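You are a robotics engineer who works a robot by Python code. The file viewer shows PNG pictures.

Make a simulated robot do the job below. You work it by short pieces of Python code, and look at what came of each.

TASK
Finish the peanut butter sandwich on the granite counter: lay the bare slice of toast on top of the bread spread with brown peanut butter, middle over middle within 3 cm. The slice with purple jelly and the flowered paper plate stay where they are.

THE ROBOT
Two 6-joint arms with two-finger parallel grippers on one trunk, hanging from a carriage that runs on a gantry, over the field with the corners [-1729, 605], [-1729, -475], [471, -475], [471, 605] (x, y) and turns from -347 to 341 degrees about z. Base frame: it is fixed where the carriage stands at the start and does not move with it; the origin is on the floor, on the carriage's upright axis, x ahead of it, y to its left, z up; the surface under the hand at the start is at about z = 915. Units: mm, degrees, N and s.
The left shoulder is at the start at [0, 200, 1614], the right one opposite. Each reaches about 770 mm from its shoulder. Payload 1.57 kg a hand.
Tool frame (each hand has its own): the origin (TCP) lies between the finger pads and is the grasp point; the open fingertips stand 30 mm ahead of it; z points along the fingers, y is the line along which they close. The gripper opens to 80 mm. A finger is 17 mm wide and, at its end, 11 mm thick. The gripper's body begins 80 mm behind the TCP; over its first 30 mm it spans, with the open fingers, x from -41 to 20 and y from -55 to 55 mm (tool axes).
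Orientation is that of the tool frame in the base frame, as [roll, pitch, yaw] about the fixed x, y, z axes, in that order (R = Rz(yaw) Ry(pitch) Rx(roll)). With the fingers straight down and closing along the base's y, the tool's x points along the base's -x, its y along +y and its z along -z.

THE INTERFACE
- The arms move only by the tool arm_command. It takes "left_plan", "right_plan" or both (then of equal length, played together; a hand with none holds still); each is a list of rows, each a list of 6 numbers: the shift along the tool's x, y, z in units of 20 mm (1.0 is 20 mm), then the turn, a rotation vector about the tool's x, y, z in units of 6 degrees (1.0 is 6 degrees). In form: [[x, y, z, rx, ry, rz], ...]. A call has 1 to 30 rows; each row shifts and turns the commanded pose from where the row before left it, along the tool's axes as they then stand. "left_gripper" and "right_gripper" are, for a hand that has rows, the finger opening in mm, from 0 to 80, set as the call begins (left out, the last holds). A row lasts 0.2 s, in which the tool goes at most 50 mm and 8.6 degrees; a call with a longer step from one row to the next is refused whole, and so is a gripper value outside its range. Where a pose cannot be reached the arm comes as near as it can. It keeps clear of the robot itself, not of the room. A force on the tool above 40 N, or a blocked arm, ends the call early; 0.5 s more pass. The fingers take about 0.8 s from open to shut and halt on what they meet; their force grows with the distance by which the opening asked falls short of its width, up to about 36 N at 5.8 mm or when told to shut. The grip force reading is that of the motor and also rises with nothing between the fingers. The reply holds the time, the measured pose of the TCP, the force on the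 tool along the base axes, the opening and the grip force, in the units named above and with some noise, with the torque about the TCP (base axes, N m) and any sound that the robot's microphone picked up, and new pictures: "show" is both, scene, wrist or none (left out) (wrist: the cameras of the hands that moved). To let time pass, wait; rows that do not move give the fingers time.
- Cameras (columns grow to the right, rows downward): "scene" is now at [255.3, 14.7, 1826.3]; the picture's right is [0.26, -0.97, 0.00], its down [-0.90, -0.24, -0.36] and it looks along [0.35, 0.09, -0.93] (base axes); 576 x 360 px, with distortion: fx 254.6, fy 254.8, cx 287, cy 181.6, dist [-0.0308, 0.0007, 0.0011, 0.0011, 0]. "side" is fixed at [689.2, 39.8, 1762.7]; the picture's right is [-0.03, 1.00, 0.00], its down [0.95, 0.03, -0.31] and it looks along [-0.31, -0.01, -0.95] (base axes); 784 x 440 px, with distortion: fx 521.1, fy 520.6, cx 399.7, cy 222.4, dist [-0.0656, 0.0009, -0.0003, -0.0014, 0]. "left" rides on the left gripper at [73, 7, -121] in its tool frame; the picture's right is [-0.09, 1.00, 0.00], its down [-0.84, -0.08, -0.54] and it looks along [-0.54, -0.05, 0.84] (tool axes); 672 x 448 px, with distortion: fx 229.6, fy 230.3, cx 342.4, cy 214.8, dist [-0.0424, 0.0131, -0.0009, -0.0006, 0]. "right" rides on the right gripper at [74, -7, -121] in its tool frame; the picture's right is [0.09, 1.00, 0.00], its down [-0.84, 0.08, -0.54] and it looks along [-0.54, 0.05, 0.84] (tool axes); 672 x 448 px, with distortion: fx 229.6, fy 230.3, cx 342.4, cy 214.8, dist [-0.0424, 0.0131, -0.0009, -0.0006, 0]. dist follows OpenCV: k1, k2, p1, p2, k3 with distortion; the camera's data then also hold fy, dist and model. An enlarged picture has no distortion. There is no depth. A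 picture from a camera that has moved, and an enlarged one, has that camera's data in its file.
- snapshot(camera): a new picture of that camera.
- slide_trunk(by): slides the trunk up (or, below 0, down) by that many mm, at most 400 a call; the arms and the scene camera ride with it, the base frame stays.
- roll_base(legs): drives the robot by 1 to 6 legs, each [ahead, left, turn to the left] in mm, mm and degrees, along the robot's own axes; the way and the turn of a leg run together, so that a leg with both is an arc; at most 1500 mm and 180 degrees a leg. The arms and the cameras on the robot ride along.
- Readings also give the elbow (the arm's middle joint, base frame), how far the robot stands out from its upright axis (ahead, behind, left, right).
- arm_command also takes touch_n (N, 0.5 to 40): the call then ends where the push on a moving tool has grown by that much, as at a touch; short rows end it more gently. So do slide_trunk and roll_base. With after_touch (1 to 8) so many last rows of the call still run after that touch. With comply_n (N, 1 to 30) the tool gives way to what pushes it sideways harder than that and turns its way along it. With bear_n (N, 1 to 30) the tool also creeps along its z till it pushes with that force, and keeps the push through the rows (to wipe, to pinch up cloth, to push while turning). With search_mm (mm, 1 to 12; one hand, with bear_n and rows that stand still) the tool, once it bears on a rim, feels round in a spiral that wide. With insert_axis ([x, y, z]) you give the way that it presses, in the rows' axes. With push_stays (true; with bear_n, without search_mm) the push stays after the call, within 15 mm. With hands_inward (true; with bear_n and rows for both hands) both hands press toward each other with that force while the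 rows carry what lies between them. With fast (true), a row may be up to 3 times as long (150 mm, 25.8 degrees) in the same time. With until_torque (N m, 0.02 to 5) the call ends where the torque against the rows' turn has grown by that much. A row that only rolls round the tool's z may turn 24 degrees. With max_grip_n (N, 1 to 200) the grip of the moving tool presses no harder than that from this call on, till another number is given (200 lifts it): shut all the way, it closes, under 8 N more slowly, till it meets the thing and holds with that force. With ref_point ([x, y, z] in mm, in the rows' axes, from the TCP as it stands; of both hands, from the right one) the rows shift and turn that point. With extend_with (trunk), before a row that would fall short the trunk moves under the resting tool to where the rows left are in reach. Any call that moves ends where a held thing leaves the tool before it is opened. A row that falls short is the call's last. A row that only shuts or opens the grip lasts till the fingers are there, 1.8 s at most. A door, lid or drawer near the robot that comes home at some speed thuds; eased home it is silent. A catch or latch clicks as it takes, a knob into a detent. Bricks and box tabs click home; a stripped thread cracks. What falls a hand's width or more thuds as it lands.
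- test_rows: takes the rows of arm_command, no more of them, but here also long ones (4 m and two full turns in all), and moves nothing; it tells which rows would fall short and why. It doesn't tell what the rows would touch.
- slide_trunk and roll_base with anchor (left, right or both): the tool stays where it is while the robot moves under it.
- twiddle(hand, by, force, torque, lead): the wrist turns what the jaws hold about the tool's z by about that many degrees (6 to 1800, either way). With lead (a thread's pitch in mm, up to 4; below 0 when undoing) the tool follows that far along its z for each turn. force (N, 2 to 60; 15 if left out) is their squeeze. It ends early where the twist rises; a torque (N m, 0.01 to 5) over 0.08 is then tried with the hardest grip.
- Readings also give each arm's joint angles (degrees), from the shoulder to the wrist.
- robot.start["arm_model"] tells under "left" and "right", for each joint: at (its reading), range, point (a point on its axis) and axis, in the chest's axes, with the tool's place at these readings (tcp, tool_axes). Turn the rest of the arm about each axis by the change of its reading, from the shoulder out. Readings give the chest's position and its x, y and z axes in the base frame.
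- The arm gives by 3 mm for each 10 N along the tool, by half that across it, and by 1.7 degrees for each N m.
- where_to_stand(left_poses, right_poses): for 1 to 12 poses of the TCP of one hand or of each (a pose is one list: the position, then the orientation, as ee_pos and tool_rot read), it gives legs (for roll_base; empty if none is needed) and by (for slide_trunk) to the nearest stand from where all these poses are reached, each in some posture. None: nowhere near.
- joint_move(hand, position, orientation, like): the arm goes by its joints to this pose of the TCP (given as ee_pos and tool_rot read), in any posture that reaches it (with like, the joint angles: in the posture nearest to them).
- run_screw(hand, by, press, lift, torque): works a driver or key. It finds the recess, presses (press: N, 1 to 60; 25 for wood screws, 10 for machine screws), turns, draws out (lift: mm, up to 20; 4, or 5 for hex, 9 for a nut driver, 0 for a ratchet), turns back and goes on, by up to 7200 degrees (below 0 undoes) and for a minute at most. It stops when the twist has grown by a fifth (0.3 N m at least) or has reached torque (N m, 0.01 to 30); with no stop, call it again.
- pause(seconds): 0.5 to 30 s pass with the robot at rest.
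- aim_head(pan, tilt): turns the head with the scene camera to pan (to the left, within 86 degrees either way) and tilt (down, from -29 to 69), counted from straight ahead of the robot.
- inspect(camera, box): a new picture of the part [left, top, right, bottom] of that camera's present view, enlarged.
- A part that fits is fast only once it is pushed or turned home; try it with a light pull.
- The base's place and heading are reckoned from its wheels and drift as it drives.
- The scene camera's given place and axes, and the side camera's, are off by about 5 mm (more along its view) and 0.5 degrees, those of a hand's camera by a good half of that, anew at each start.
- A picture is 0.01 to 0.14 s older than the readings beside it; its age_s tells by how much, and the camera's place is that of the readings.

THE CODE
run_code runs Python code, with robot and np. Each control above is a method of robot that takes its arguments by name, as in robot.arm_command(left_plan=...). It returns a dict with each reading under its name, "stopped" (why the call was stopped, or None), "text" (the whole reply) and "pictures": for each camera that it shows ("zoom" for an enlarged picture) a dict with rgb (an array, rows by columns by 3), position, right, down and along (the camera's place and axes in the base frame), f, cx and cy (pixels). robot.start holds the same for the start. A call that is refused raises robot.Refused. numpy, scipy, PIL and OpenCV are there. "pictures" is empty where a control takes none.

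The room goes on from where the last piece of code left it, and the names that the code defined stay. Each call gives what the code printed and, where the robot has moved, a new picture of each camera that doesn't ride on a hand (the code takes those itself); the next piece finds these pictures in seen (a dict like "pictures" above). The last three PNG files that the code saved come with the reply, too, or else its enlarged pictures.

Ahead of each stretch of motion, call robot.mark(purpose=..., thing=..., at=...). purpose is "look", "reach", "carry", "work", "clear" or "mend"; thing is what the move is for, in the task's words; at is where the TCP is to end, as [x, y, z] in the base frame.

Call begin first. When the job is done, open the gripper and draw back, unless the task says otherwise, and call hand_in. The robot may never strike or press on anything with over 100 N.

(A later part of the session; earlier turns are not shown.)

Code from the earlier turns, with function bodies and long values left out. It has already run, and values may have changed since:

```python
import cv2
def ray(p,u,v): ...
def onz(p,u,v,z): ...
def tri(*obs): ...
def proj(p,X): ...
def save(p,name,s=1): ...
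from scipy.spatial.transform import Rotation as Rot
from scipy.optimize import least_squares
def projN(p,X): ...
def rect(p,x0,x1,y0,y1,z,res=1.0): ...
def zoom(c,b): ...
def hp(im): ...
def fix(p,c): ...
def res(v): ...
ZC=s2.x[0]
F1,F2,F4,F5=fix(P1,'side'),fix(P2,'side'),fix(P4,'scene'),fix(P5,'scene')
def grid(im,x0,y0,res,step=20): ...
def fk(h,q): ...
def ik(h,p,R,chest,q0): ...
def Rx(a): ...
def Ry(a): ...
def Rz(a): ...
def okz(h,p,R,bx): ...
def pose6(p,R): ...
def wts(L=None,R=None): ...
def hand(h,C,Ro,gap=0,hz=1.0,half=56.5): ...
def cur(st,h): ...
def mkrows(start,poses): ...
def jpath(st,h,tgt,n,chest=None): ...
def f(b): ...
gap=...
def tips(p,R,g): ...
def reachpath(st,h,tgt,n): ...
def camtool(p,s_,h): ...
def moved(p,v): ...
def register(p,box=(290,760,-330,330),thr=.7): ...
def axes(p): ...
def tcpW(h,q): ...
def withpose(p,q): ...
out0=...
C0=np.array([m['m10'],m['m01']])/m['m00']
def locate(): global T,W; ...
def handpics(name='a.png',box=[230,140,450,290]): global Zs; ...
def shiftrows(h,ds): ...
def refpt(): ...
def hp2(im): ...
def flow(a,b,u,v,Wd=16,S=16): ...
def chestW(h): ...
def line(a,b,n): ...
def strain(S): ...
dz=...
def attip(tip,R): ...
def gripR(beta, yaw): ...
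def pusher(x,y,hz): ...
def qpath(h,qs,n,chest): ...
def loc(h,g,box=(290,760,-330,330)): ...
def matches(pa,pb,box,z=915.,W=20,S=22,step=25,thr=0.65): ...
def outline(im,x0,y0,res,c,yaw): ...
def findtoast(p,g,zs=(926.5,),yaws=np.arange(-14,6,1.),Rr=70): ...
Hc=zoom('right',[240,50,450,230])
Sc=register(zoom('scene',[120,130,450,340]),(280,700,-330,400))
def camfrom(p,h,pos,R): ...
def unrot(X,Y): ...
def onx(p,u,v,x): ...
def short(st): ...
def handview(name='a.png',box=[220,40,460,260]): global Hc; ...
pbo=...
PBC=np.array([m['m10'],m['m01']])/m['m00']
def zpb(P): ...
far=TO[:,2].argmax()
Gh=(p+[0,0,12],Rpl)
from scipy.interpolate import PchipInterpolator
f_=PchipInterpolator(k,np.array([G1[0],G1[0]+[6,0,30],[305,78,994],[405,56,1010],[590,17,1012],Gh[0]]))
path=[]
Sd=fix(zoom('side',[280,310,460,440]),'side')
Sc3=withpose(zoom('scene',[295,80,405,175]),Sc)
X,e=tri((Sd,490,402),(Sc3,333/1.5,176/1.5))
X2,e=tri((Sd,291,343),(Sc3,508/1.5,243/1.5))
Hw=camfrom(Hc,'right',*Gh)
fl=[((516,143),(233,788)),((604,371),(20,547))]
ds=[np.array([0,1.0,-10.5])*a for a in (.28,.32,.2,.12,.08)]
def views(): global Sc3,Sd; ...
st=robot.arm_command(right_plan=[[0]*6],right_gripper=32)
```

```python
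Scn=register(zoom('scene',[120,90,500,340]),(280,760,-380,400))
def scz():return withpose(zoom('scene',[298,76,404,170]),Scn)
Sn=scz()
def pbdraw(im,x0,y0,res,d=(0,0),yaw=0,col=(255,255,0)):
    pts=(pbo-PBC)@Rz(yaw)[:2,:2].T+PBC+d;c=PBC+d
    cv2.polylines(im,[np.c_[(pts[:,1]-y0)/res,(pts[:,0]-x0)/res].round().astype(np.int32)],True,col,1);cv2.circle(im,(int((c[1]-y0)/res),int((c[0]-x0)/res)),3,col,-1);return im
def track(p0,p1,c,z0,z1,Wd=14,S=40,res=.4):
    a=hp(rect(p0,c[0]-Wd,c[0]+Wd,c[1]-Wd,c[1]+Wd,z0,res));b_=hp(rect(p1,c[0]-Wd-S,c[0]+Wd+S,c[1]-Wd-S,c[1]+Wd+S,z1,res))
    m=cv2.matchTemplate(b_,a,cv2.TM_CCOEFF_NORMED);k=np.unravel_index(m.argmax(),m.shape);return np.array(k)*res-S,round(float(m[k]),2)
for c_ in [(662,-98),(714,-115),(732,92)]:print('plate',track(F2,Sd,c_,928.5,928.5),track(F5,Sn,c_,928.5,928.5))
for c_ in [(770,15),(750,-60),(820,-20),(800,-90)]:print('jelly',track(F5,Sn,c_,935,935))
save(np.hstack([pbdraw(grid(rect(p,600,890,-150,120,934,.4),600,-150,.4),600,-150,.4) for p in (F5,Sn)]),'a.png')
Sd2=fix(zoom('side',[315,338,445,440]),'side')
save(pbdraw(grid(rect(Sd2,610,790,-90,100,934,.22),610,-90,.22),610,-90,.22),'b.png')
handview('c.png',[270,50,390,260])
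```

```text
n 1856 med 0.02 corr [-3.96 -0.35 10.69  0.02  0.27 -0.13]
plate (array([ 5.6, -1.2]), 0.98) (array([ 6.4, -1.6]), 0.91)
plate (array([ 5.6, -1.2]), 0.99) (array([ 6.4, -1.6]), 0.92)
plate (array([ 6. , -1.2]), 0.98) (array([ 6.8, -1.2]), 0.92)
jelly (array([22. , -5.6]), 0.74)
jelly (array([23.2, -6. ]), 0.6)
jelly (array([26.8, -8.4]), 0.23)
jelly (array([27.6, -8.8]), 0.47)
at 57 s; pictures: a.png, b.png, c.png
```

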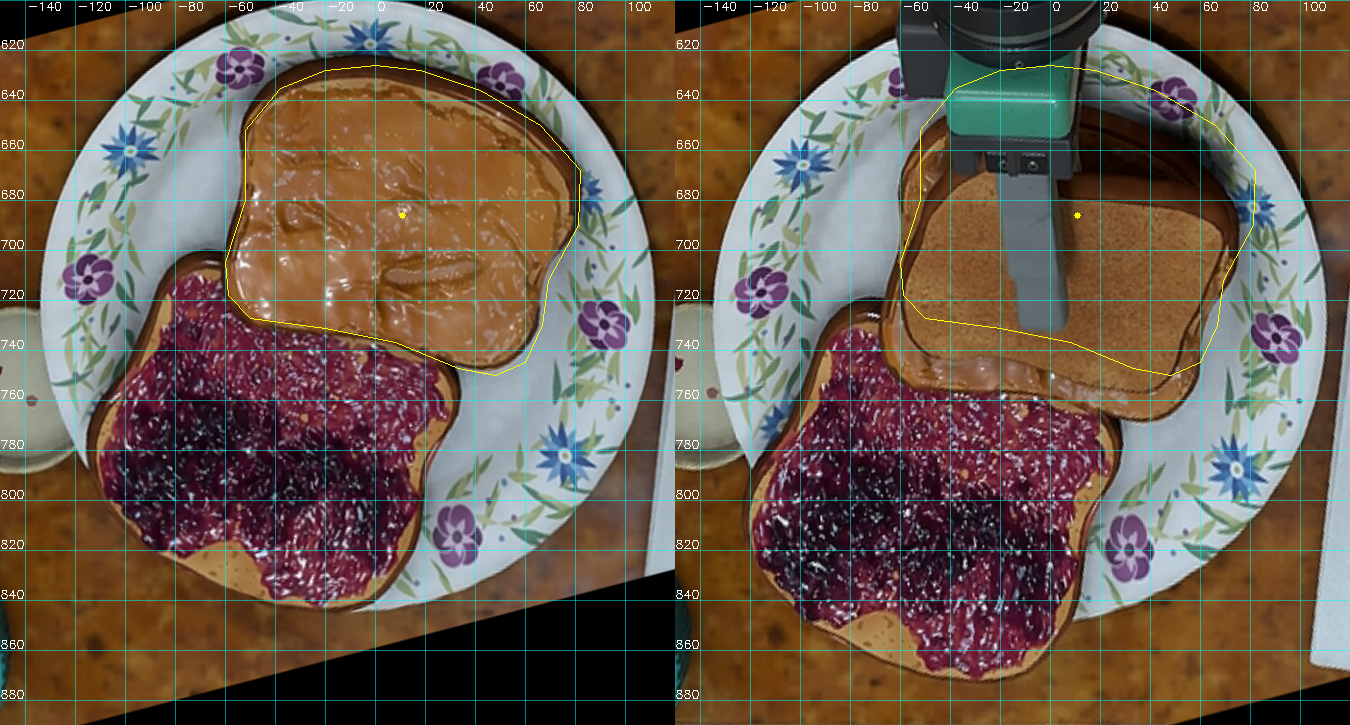

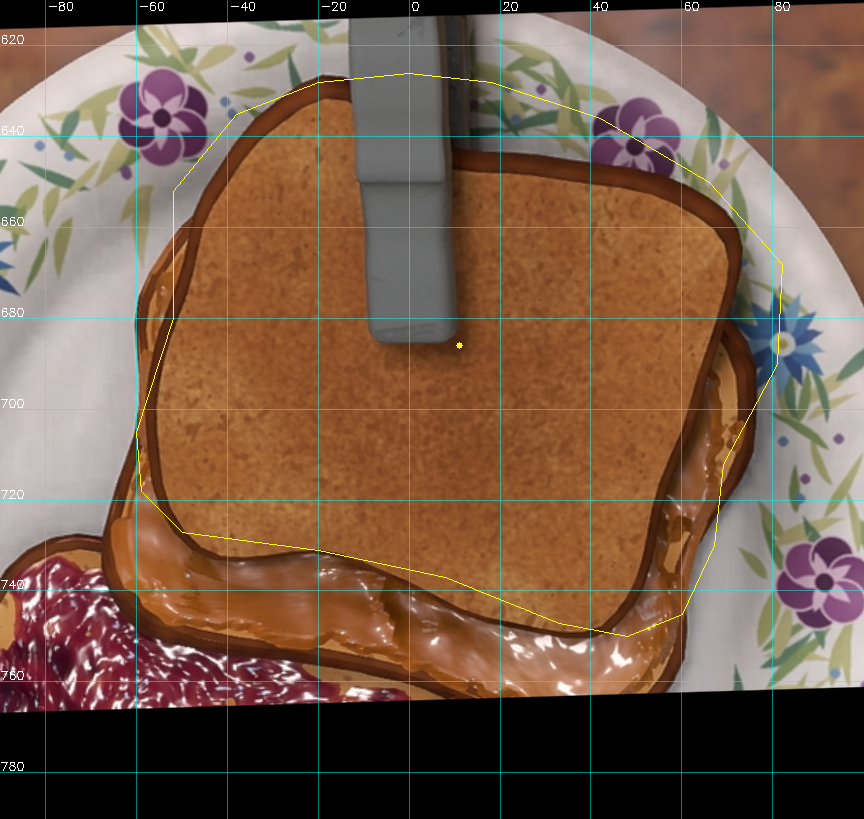

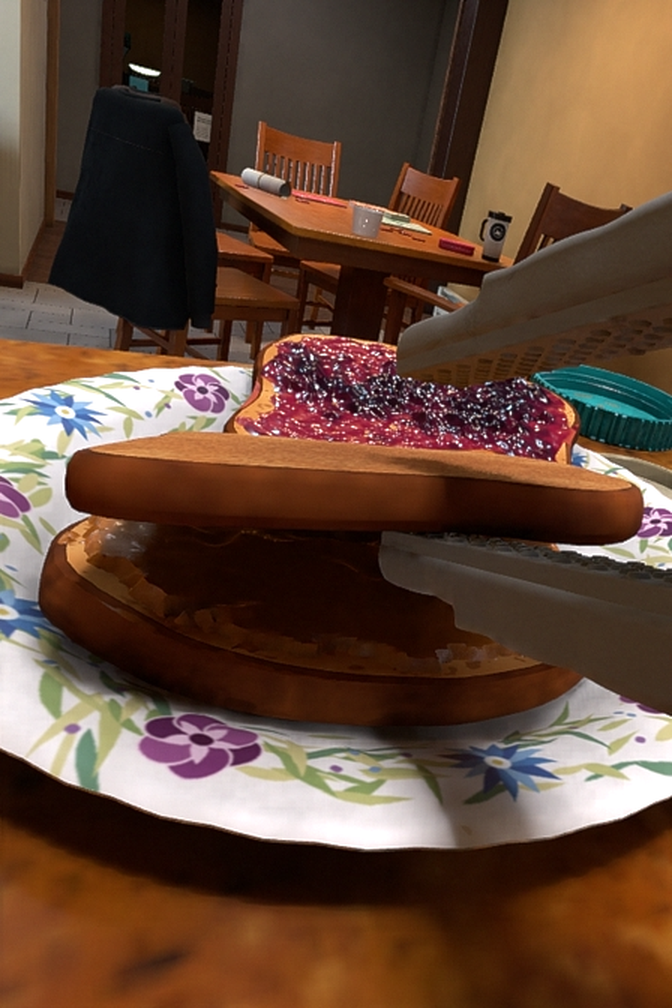

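```python
def state():
    global Sn,Sd2
    Sp,Sq=Sn,Sd2
    Sn=scz();Sd2=fix(zoom('side',[315,338,445,440]),'side')
    print('plate total',track(F5,Sn,(714,-115),928.5,928.5),'jelly total',track(F5,Sn,(770,15),935,935))
    print('this step: jelly',track(Sp,Sn,(800,-30),935,935,res=.2,S=20),'toast',track(Sq,Sd2,(715,25),950,950,res=.2,S=25),track(Sq,Sd2,(710,-25),950,950,res=.2,S=25))
    save(pbdraw(grid(rect(Sd2,610,790,-90,100,934,.22),610,-90,.22),610,-90,.22,(21.5,-7)),'b.png');handview('a.png');save(Sn,'c.png',1.5)
robot.mark(purpose='mend',thing='bare slice of toast',at=[668.,2.,984.])
st=robot.arm_command(right_plan=shiftrows('right',[np.array([3,-.4,-.3])]*2));short(st)
state()
```

```text
{'stopped': None, 'time': 57.7, 'right_ee_pos': [656.9, 3.8, 985.2], 'right_tool_rot': [115.7, -3.4, 90.0], 'right_wrist_force': [1.1, 0.0, -0.3], 'right_ft_torque': [0.01, -0.02, -0.03], 'right_finger_gap': 32.0, 'right_gripper_force': 0.2, 'right_joint angles': [-20.4, 39.1, 0.0, 52.5, 147.3, 33.0, -49.3], 'right_elbow': [234.8, -84.9, 1110.4], "right joints allow a turn about the tool's z of": [220.0, -120.0]}
plate total (array([ 6.4, -1.6]), 0.91) jelly total (array([22. , -5.6]), 0.75)
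this step: jelly (array([0., 0.]), 0.91) toast (array([0.8, 0.4]), 0.95) (array([0.4, 0.4]), 0.95)
at 58 s; pictures: scene, side, b.png, a.png, c.png
```

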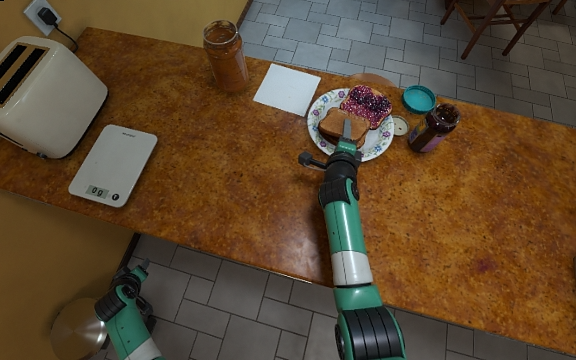

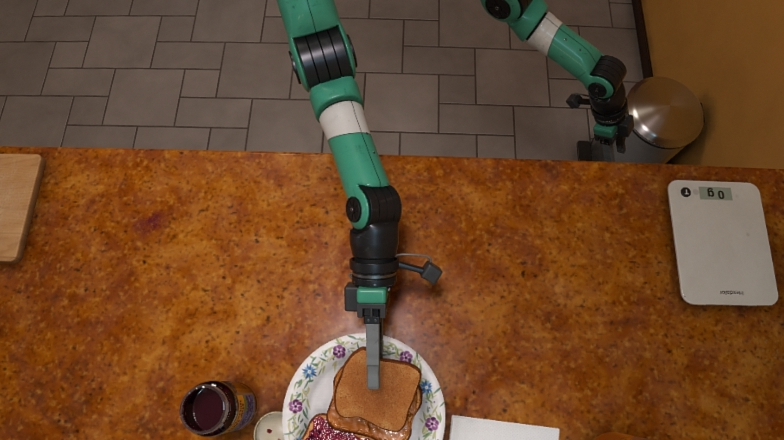

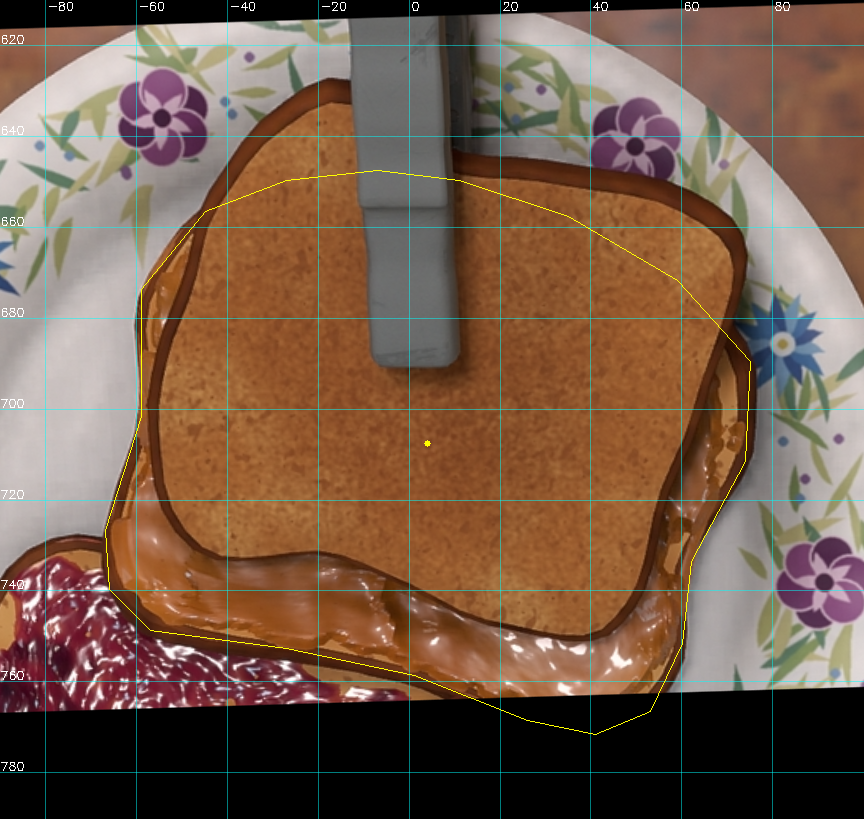

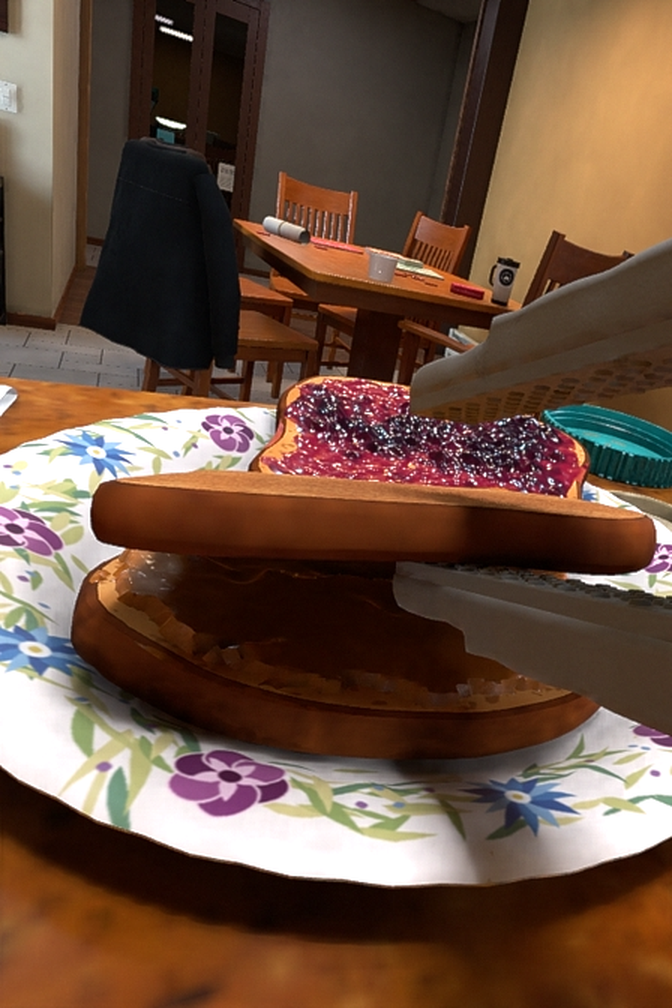

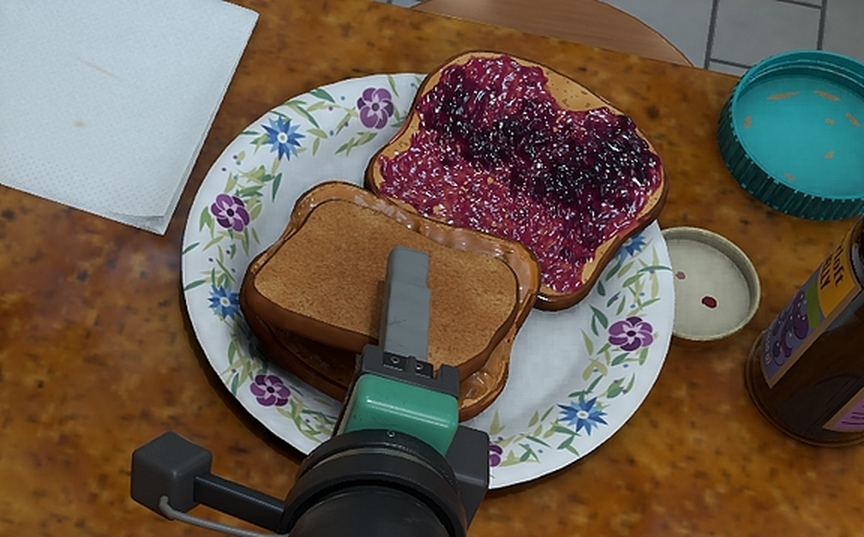

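```python
def bbc(pts,yaw):
    R=Rz(yaw)[:2,:2];q=pts@R;return R@((q.min(0)+q.max(0))/2)
print('toast bbox centre - centroid',bbc(out0,-13.5)-C0,'PB',bbc(pbo,-18)-PBC)
# fit the toast's 6-D pose from its crumb pattern in both fixed cameras
gx,gy=np.meshgrid(np.arange(-38,38,.4),np.arange(-46,46,.4),indexing='ij')
REF=hp(rect(F1,C0[0]-38,C0[0]+38,C0[1]-46,C0[1]+46,927,.4))[:gx.shape[0],:gx.shape[1]]
def tpose(v):return v[:3],Rx(v[3])@Ry(v[4])@Rz(v[5])
def fit_toast(v,cams):
    for it in range(3):
        obs=[]
        for p in cams:
            a,R=tpose(v);uv=projN(p,a+np.stack([gx,gy,0*gx],-1)@R.T).astype(np.float32)
            im=hp(cv2.remap(p['rgb'],uv[...,0],uv[...,1],cv2.INTER_LINEAR));S=20 if it==0 else 6;Wd=22
            for i in range(Wd+S,gx.shape[0]-Wd-S,12):
                for j in range(Wd+S,gx.shape[1]-Wd-S,12):
                    m=cv2.matchTemplate(im[i-Wd-S:i+Wd+S+1,j-Wd-S:j+Wd+S+1],REF[i-Wd:i+Wd+1,j-Wd:j+Wd+1],cv2.TM_CCOEFF_NORMED);k=np.unravel_index(m.argmax(),m.shape)
                    if m[k]>.6:obs.append((p,np.array([gx[i,j],gy[i,j],0]),uv[i+k[0]-S,j+k[1]-S]))
        def f(w):
            a,R=tpose(w);return np.concatenate([projN(p,a+R@X)-u for p,X,u in obs])
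        r=least_squares(f,v,loss='cauchy');v=r.x
    print('n',[sum(o[0] is p for o in obs) for p in cams],'med',np.median(abs(r.fun)).round(2),v);return v
Sn6=withpose(zoom('scene',[305,100,385,160]),Scn)
vt=fit_toast(np.array([692,7,959,3,20,-5.]),[Sd2,Sn6])
a,R=tpose(vt);fe=np.r_[out0[far]-C0,-11.];E=a+R@fe;print('far corner underside',E)
print('flat middle',E-Rx(2)@Ry(5)@Rz(vt[5])@np.r_[fe[:2],-5.5],'PB middle',PBC+[21.5,-7])
```

```text
toast bbox centre - centroid [-0.14 -0.75] PB [-0.18 -1.43]
n [131, 106] med 0.28 [694.26   7.89 964.82   0.99  21.07  -4.97]
far corner underside [747.62  38.13 933.  ]
flat middle [686.92   8.08 942.79] PB middle [707.53   4.11]
at 58 s; pictures: 241_zoom.png
```

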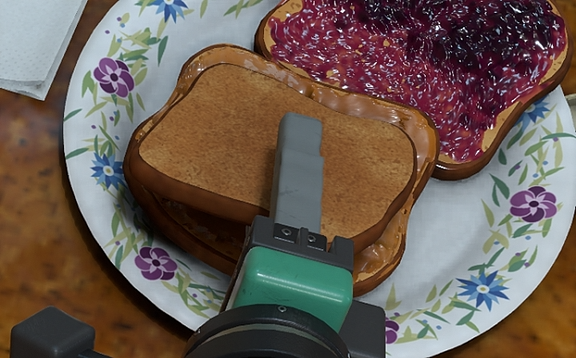

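```python
robot.mark(purpose='clear',thing='bare slice of toast',at=[520.,3.,1035.])
st=robot.arm_command(right_plan=shiftrows('right',[[-3,0,-1],[-5,0,-1.7],[-4,0,-1.3]]));short(st)
state()
vt=fit_toast(vt+[-2,0,-5,0,-5,0],[Sd2,withpose(zoom('scene',[305,100,385,160]),Scn)])
a,R=tpose(vt);E2=a+R@fe;print('far corner',E2,E2-E)
if E2[0]-E[0]>-2:
    ds=[[-6,0,-.5],[-8,0,-.5],[-7,0,-2.5],[-7,0,-1.5],[-9,0,0],[-14,0,1],[-20,0,11],[-24,0,20],[-20,0,22],[-10,0,12]]
    pl={'right_plan':shiftrows('right',ds)};t=robot.test_rows(**pl)['text'];print(t);assert 'every row' in t
    st=robot.arm_command(**pl);print(st['text']);state()
```

```text
{'stopped': None, 'time': 58.6, 'right_ee_pos': [645.0, 4.2, 981.6], 'right_tool_rot': [115.8, -3.5, 90.1], 'right_wrist_force': [0.1, -0.4, -1.1], 'right_ft_torque': [0.01, 0.0, 0.04], 'right_finger_gap': 32.0, 'right_gripper_force': 0.4, 'right_joint angles': [-21.1, 35.8, 0.0, 57.8, 148.0, 35.1, -50.2], 'right_elbow': [221.2, -91.1, 1097.7], "right joints allow a turn about the tool's z of": [220.0, -120.0]}
plate total (array([ 6.8, -1.6]), 0.91) jelly total (array([22. , -5.6]), 0.73)
this step: jelly (array([0.2, 0. ]), 0.8) toast (array([-3.6,  0.4]), 0.92) (array([-3.4,  0.4]), 0.91)
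n [145, 123] med 0.25 [690.3    8.21 961.9    0.01  17.    -4.69]
far corner [745.68  38.19 933.47] [-1.94  0.07  0.47]
every row is in reach
time: 61.1
left_ee_pos: [187.1, 497.8, 741.5]
left_tool_rot: [179.9, 28.6, -121.4]
left_wrist_force: [-0.4, 0.0, -0.3]
left_ft_torque: [-0.03, -0.02, -0.04]
left_finger_gap: 41.6
left_gripper_force: 0.2
left_joint angles: [58.1, -10.7, 0.0, 88.6, 0.0, -49.3, 0.0]
left_elbow: [14.6, 216.0, 1018.1]
right_ee_pos: [520.7, 2.6, 1039.6]
right_tool_rot: [115.8, -3.5, 90.1]
right_wrist_force: [0.8, -0.6, -0.2]
right_ft_torque: [0.0, -0.03, 0.01]
right_finger_gap: 31.9
right_gripper_force: 0.0
right_joint angles: [-28.6, 15.2, 0.0, 107.1, 152.6, 63.6, -60.5]
right_elbow: [130.4, -110.3, 1039.4]
right joints allow a turn about the tool's z of: [230.0, -110.0]
trunk travel left (down, up): [-324.0, 312.0]
robot x, y, heading: [29.9, 36.3, 0.7]
stands out: [530.0, 94.0, 495.0, 285.0]
chest position: [29.2, 36.4, 1324.4]
chest axes: [[1.0, 0.0074, 0.0], [-0.0074, 1.0, 0.0], [0.0, 0.0, 1.0]]
head pan, tilt: [14.9, 68.8]
plate total (array([ 6.4, -1.2]), 0.91) jelly total (array([22. , -5.6]), 0.75)
this step: jelly (array([-0.2,  0. ]), 0.71) toast (array([-8. , -0.2]), 0.76) (array([-9. ,  0.4]), 0.63)
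at 61 s; pictures: scene, side, b.png, a.png, c.png
```

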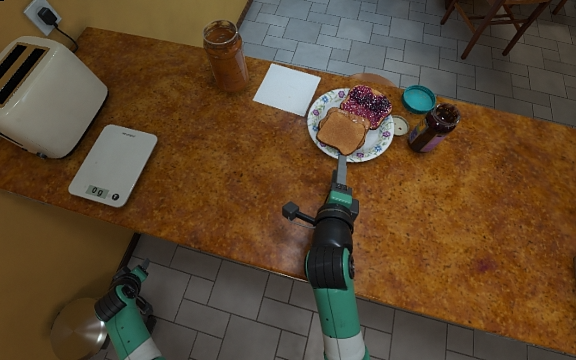

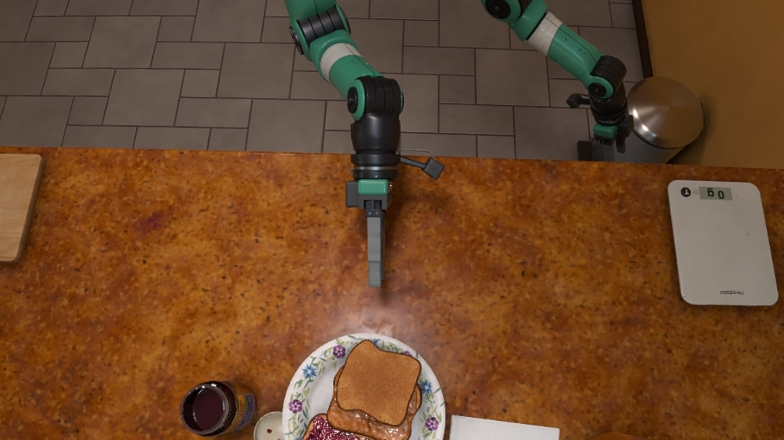

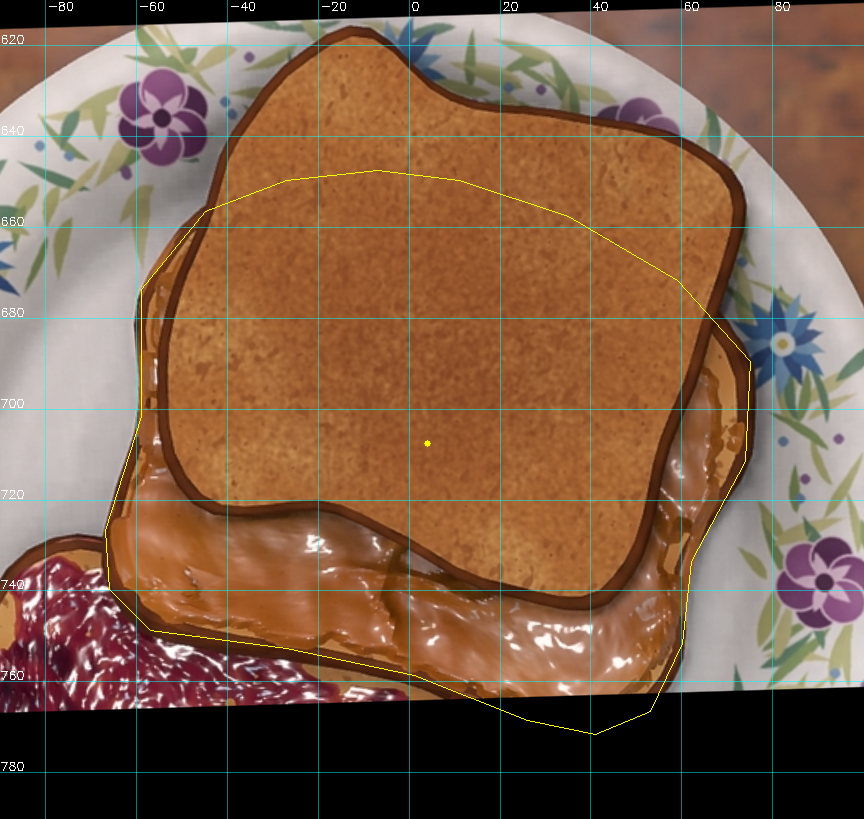

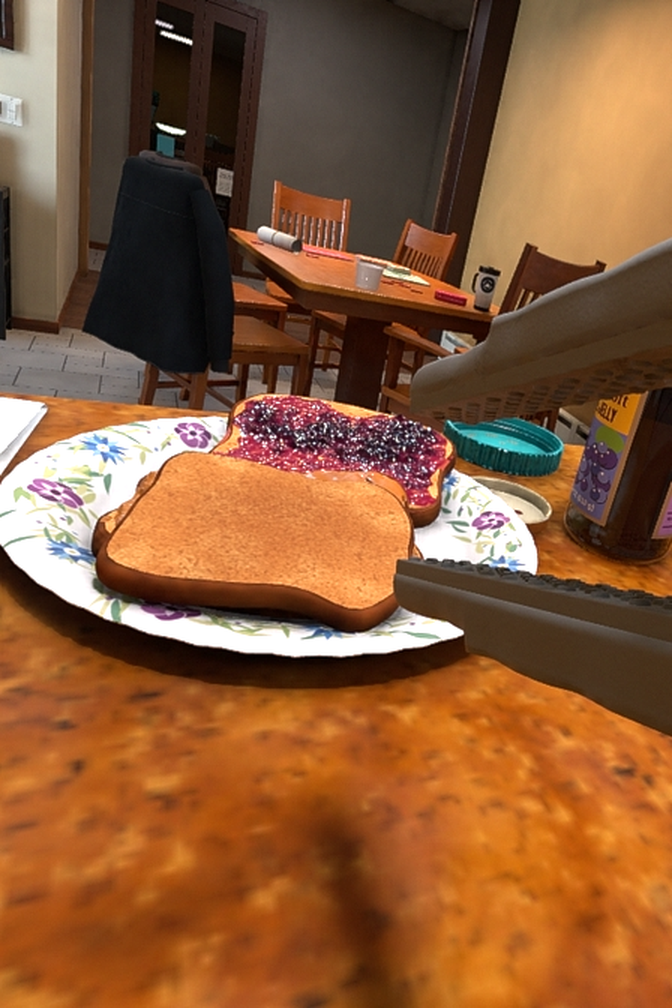

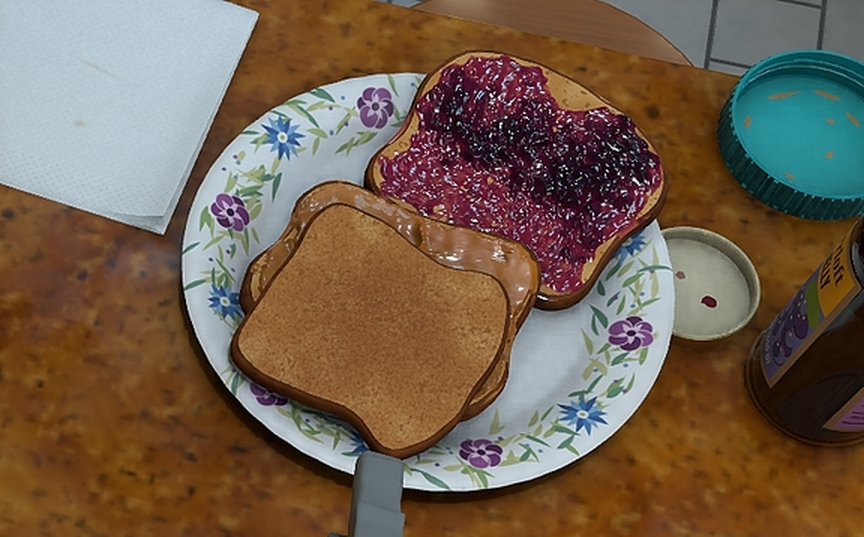

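```python
def cams():return [Sd2,withpose(zoom('scene',[305,100,385,160]),Scn)]
vt=fit_toast(np.array([680,9,947,1,4,-4.5]),cams());a,R=tpose(vt)
PBM=PBC+[21.5,-7];print('offset',a[:2]-PBM,np.linalg.norm(a[:2]-PBM))
D=np.r_[(PBM-a[:2])/np.linalg.norm(PBM-a[:2]),0]
cp=a-54.5*D;ztop=a[2]-(R[0,2]*(cp[0]-a[0])+R[1,2]*(cp[1]-a[1]))/R[2,2];print('contact',cp,'top z there',ztop)
loc('right',32,(430,800,-330,400))
pR,RR=T['right'];corner=np.array([-7.5,-16,29.])
def padat(X):return np.array(X)-RR@corner,RR
print('pad corner now',pR+RR@corner)
zc=ztop-4
X0=np.r_[cp[:2],zc]-12*D;X1=np.r_[cp[:2],zc-.5]+8*D;print(X0,X1)
assert zc-9>932.5
Xs=pR+RR@corner
f_=PchipInterpolator([0,.55,.8,1],np.array([Xs,X0-D*26+[0,0,13],X0,X1]));path=[padat(f_(t)) for t in (.06,.17,.3,.43,.55,.65,.74,.82,.89,.95,1)]
pl={'right_plan':mkrows((pR,RR),path)};t=robot.test_rows(**pl)['text'];print(t);assert 'every row' in t
robot.mark(purpose='mend',thing='bare slice of toast',at=[float(v) for v in padat(X1+15*D)[0]])
st=robot.arm_command(**pl);short(st);state()
vt=fit_toast(vt+[4,-1,0,0,0,0],cams());print('offset',vt[:2]-PBM)
```

```text
n [180, 180] med 0.26 [681.18   8.37 947.11   1.11  -4.21  -5.6 ]
offset [-26.35   4.26] 26.689949887322854
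contact [627.38  17.07 947.11] top z there 943.3184532701889
 n 36 med 0.08 corr [-2.6  -4.42 -1.91 -0.41 -0.1  -0.36]
right [ 516.81    3.56 1040.74  115.58   -3.09   89.89] low tip 86.35
pad corner now [ 536.05   -2.51 1013.42]
[615.53  18.99 939.32] [635.28  15.79 938.82]
Traceback (most recent call last):
  File "code52", line 12, in <module>
    assert zc-9>932.5
           ^^^^^^^^^^
AssertionError
at 61 s; pictures: 253_zoom.png, 254_zoom.png
```

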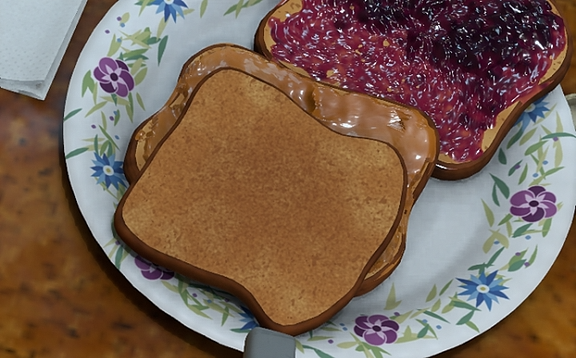

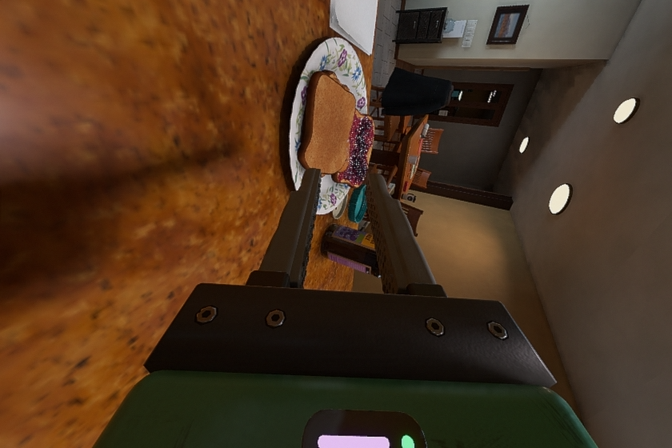

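```python
Sa=fix(zoom('side',[300,322,450,425]),'side');Sb=withpose(zoom('scene',[305,112,395,168]),Scn)
def height(c_,zs=np.arange(920,945,.5),Wd=5):
    sc=[np.corrcoef(hp(rect(Sa,c_[0]-Wd,c_[0]+Wd,c_[1]-Wd,c_[1]+Wd,z,.25)).ravel(),hp(rect(Sb,c_[0]-Wd,c_[0]+Wd,c_[1]-Wd,c_[1]+Wd,z,.25)).ravel())[0,1] for z in zs]
    return float(zs[np.argmax(sc)]),round(float(max(sc)),2)
for c_ in [(636,-54),(620,-45),(613,-30),(608,-20),(614,25),(622,28),(619,40),(626,44),(660,-105),(690,-125),(745,-3),(740,-12),(730,58),(697,-57),(705,71)]:print(c_,height(c_))
save(np.hstack([grid(rect(p,595,675,-70,90,931,.22),595,-70,.22) for p in (Sa,Sb)]),'a.png')
```

```text
(636, -54) (929.0, 0.53)
(620, -45) (931.5, 0.61)
(613, -30) (933.0, 0.9)
(608, -20) (930.5, 0.34)
(614, 25) (931.0, 0.83)
(622, 28) (932.5, 0.64)
(619, 40) (931.5, 0.96)
(626, 44) (933.0, 0.82)
(660, -105) (933.5, 0.56)
(690, -125) (925.5, 0.91)
(745, -3) (925.5, 0.1)
(740, -12) (920.0, 0.29)
(730, 58) (928.0, 0.41)
(697, -57) (920.0, 0.19)
(705, 71) (944.5, 0.09)
at 61 s; pictures: a.png
```

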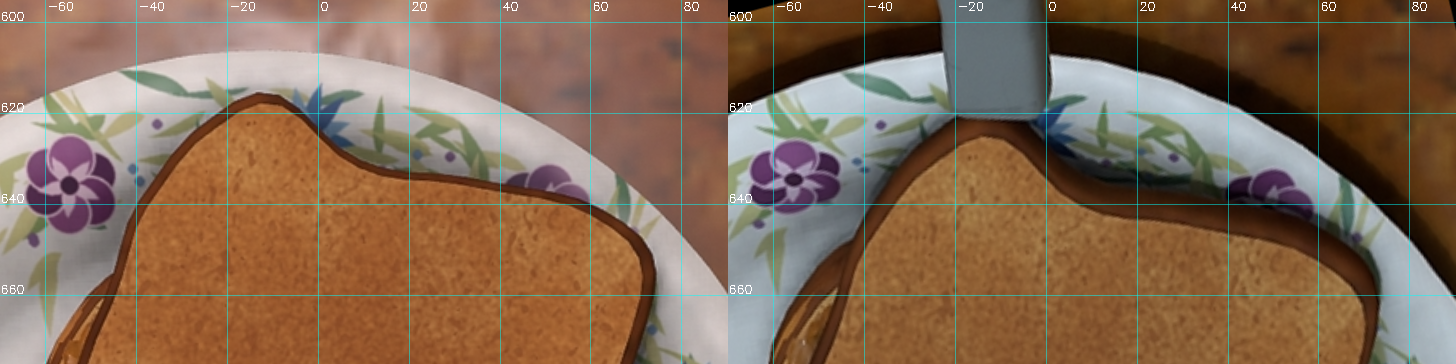

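```python
pR=np.array([518.0,3.6,1041.0]);RR=Rz(-.1)@cur(st,'right')[1]
Rn=gripR(16,-4)
def padat(X,R):return np.array(X)-R@corner,R
zc=945.3
X0=np.r_[cp[:2],zc]-12*D;X1=np.r_[cp[:2],zc-.5]+8*D;Xs=pR+RR@corner
f_=PchipInterpolator([0,.55,.8,1],np.array([Xs,X0-D*26+[0,0,11],X0,X1]));rv=Rot.from_matrix(Rn@RR.T).as_rotvec()
path=[padat(f_(t),Rot.from_rotvec(rv*min(1,t/.74)).as_matrix()@RR) for t in (.06,.17,.3,.43,.55,.65,.74,.81,.87,.92,.96,1)]
print('body low',min((a+R@np.array([0,-55,-80]))[2] for a,R in path)-ZC)
pl={'right_plan':mkrows((pR,RR),path)};t=robot.test_rows(**pl)['text'];print(t);assert 'every row' in t
robot.mark(purpose='mend',thing='bare slice of toast',at=[float(v) for v in padat(X1+15*D,Rn)[0]])
st=robot.arm_command(**pl);short(st);T['right']=path[-1];print(path[-1][0]);state()
vt=fit_toast(vt+[4,-1,0,0,0,0],cams());print('offset',vt[:2]-PBM)
```

```text
body low 20.682069686546015
every row is in reach
{'stopped': None, 'time': 64.0, 'right_ee_pos': [614.2, 25.9, 969.8], 'right_tool_rot': [106.1, -0.2, 85.9], 'right_wrist_force': [-0.1, 0.5, -1.0], 'right_ft_torque': [0.01, -0.05, -0.01], 'right_finger_gap': 31.9, 'right_gripper_force': 0.0, 'right_joint angles': [-28.6, 32.2, 0.0, 53.0, 111.7, 34.3, -15.3], 'right_elbow': [194.7, -71.1, 1087.1], "right joints allow a turn about the tool's z of": [180.0, -150.0]}
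[612.39  24.91 968.17]
plate total (array([ 6.8, -1.6]), 0.91) jelly total (array([22.4, -5.6]), 0.73)
this step: jelly (array([ 0.6, -0.2]), 0.72) toast (array([ 6.4, -2. ]), 0.95) (array([ 5.8, -2.2]), 0.83)
n [180, 158] med 0.16 [687.4    6.88 946.9    0.5   -4.13  -6.22]
offset [-20.13   2.76]
at 64 s; pictures: scene, side, b.png, a.png, c.png
```

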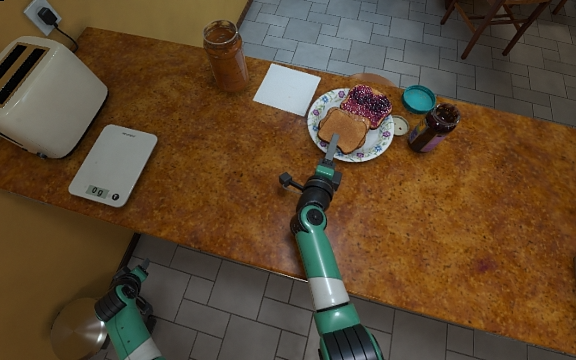

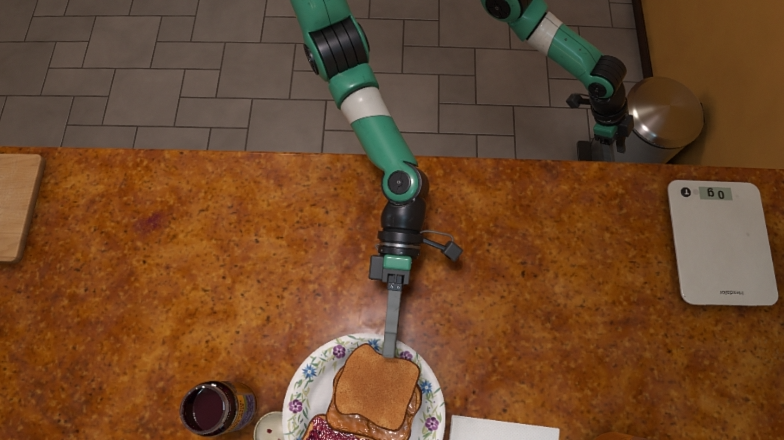

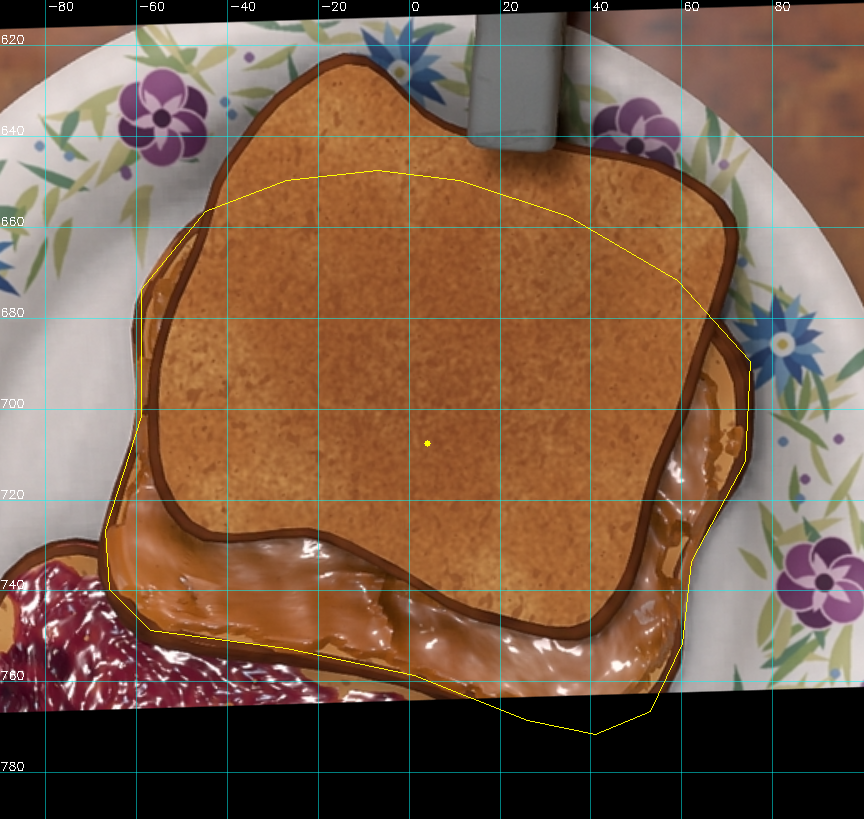

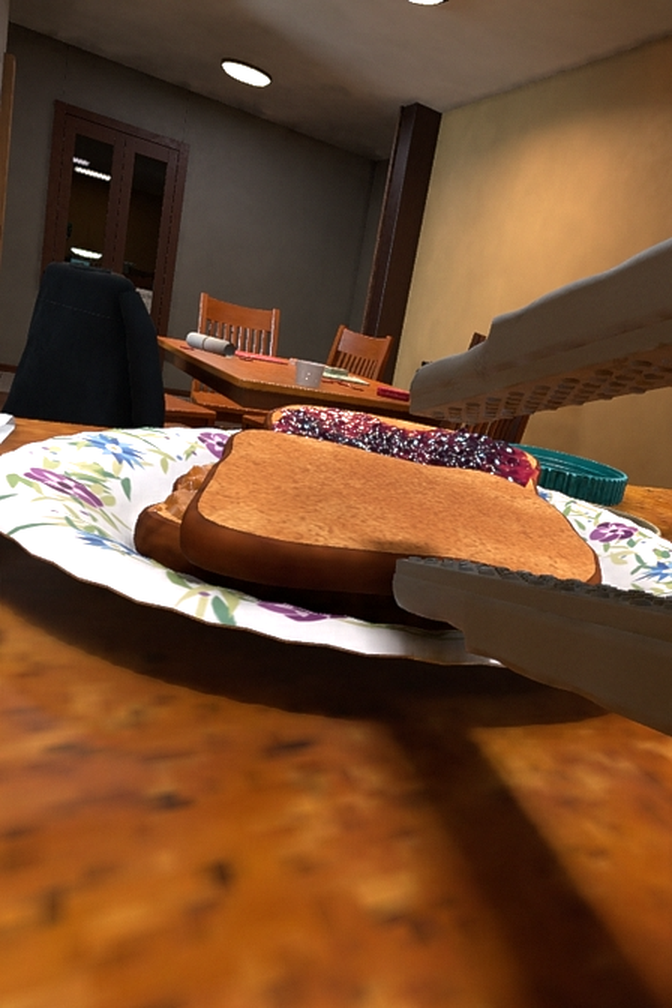

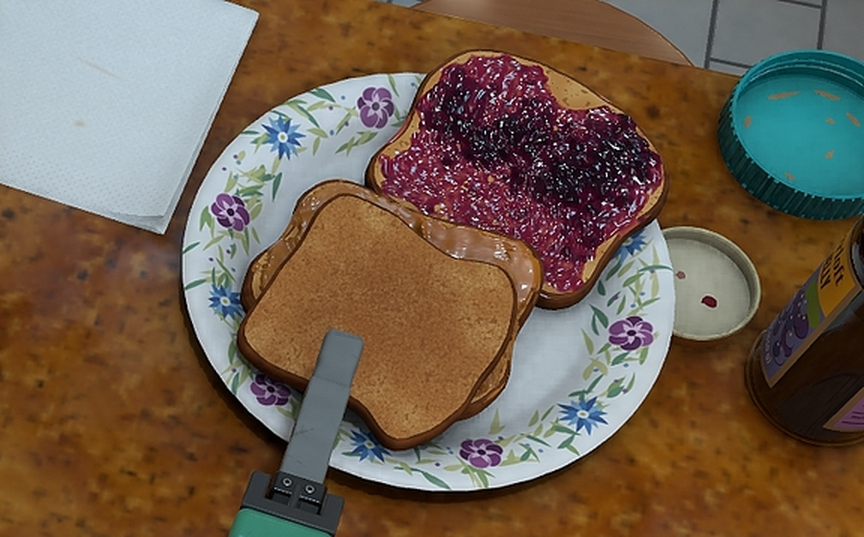

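```python
st=robot.arm_command(right_plan=shiftrows('right',[np.array([13,-1,0])*a for a in (.2,.3,.3,.2)]),touch_n=4);short(st);state()
vt=fit_toast(vt+[11,-1,0,0,0,0],cams());print('offset',vt[:2]-PBM)
```

```text
{'stopped': None, 'time': 65.2, 'right_ee_pos': [626.6, 25.6, 970.3], 'right_tool_rot': [106.1, -0.2, 85.9], 'right_wrist_force': [-0.3, -0.1, -0.3], 'right_ft_torque': [0.01, 0.01, -0.01], 'right_finger_gap': 31.9, 'right_gripper_force': 0.1, 'right_joint angles': [-27.7, 35.4, 0.0, 46.9, 108.0, 32.5, -11.0], 'right_elbow': [212.0, -68.7, 1099.9], "right joints allow a turn about the tool's z of": [180.0, -160.0]}
plate total (array([ 8.8, -2.4]), 0.91) jelly total (array([26.8, -6.8]), 0.68)
this step: jelly (array([ 4.6, -1. ]), 0.73) toast (array([12.4, -3. ]), 0.78) (array([10.4, -3. ]), 0.76)
n [180, 157] med 0.15 [699.11   4.79 947.31  -0.95  -5.21  -8.39]
offset [-8.41  0.67]
at 65 s; pictures: scene, side, b.png, a.png, c.png
```

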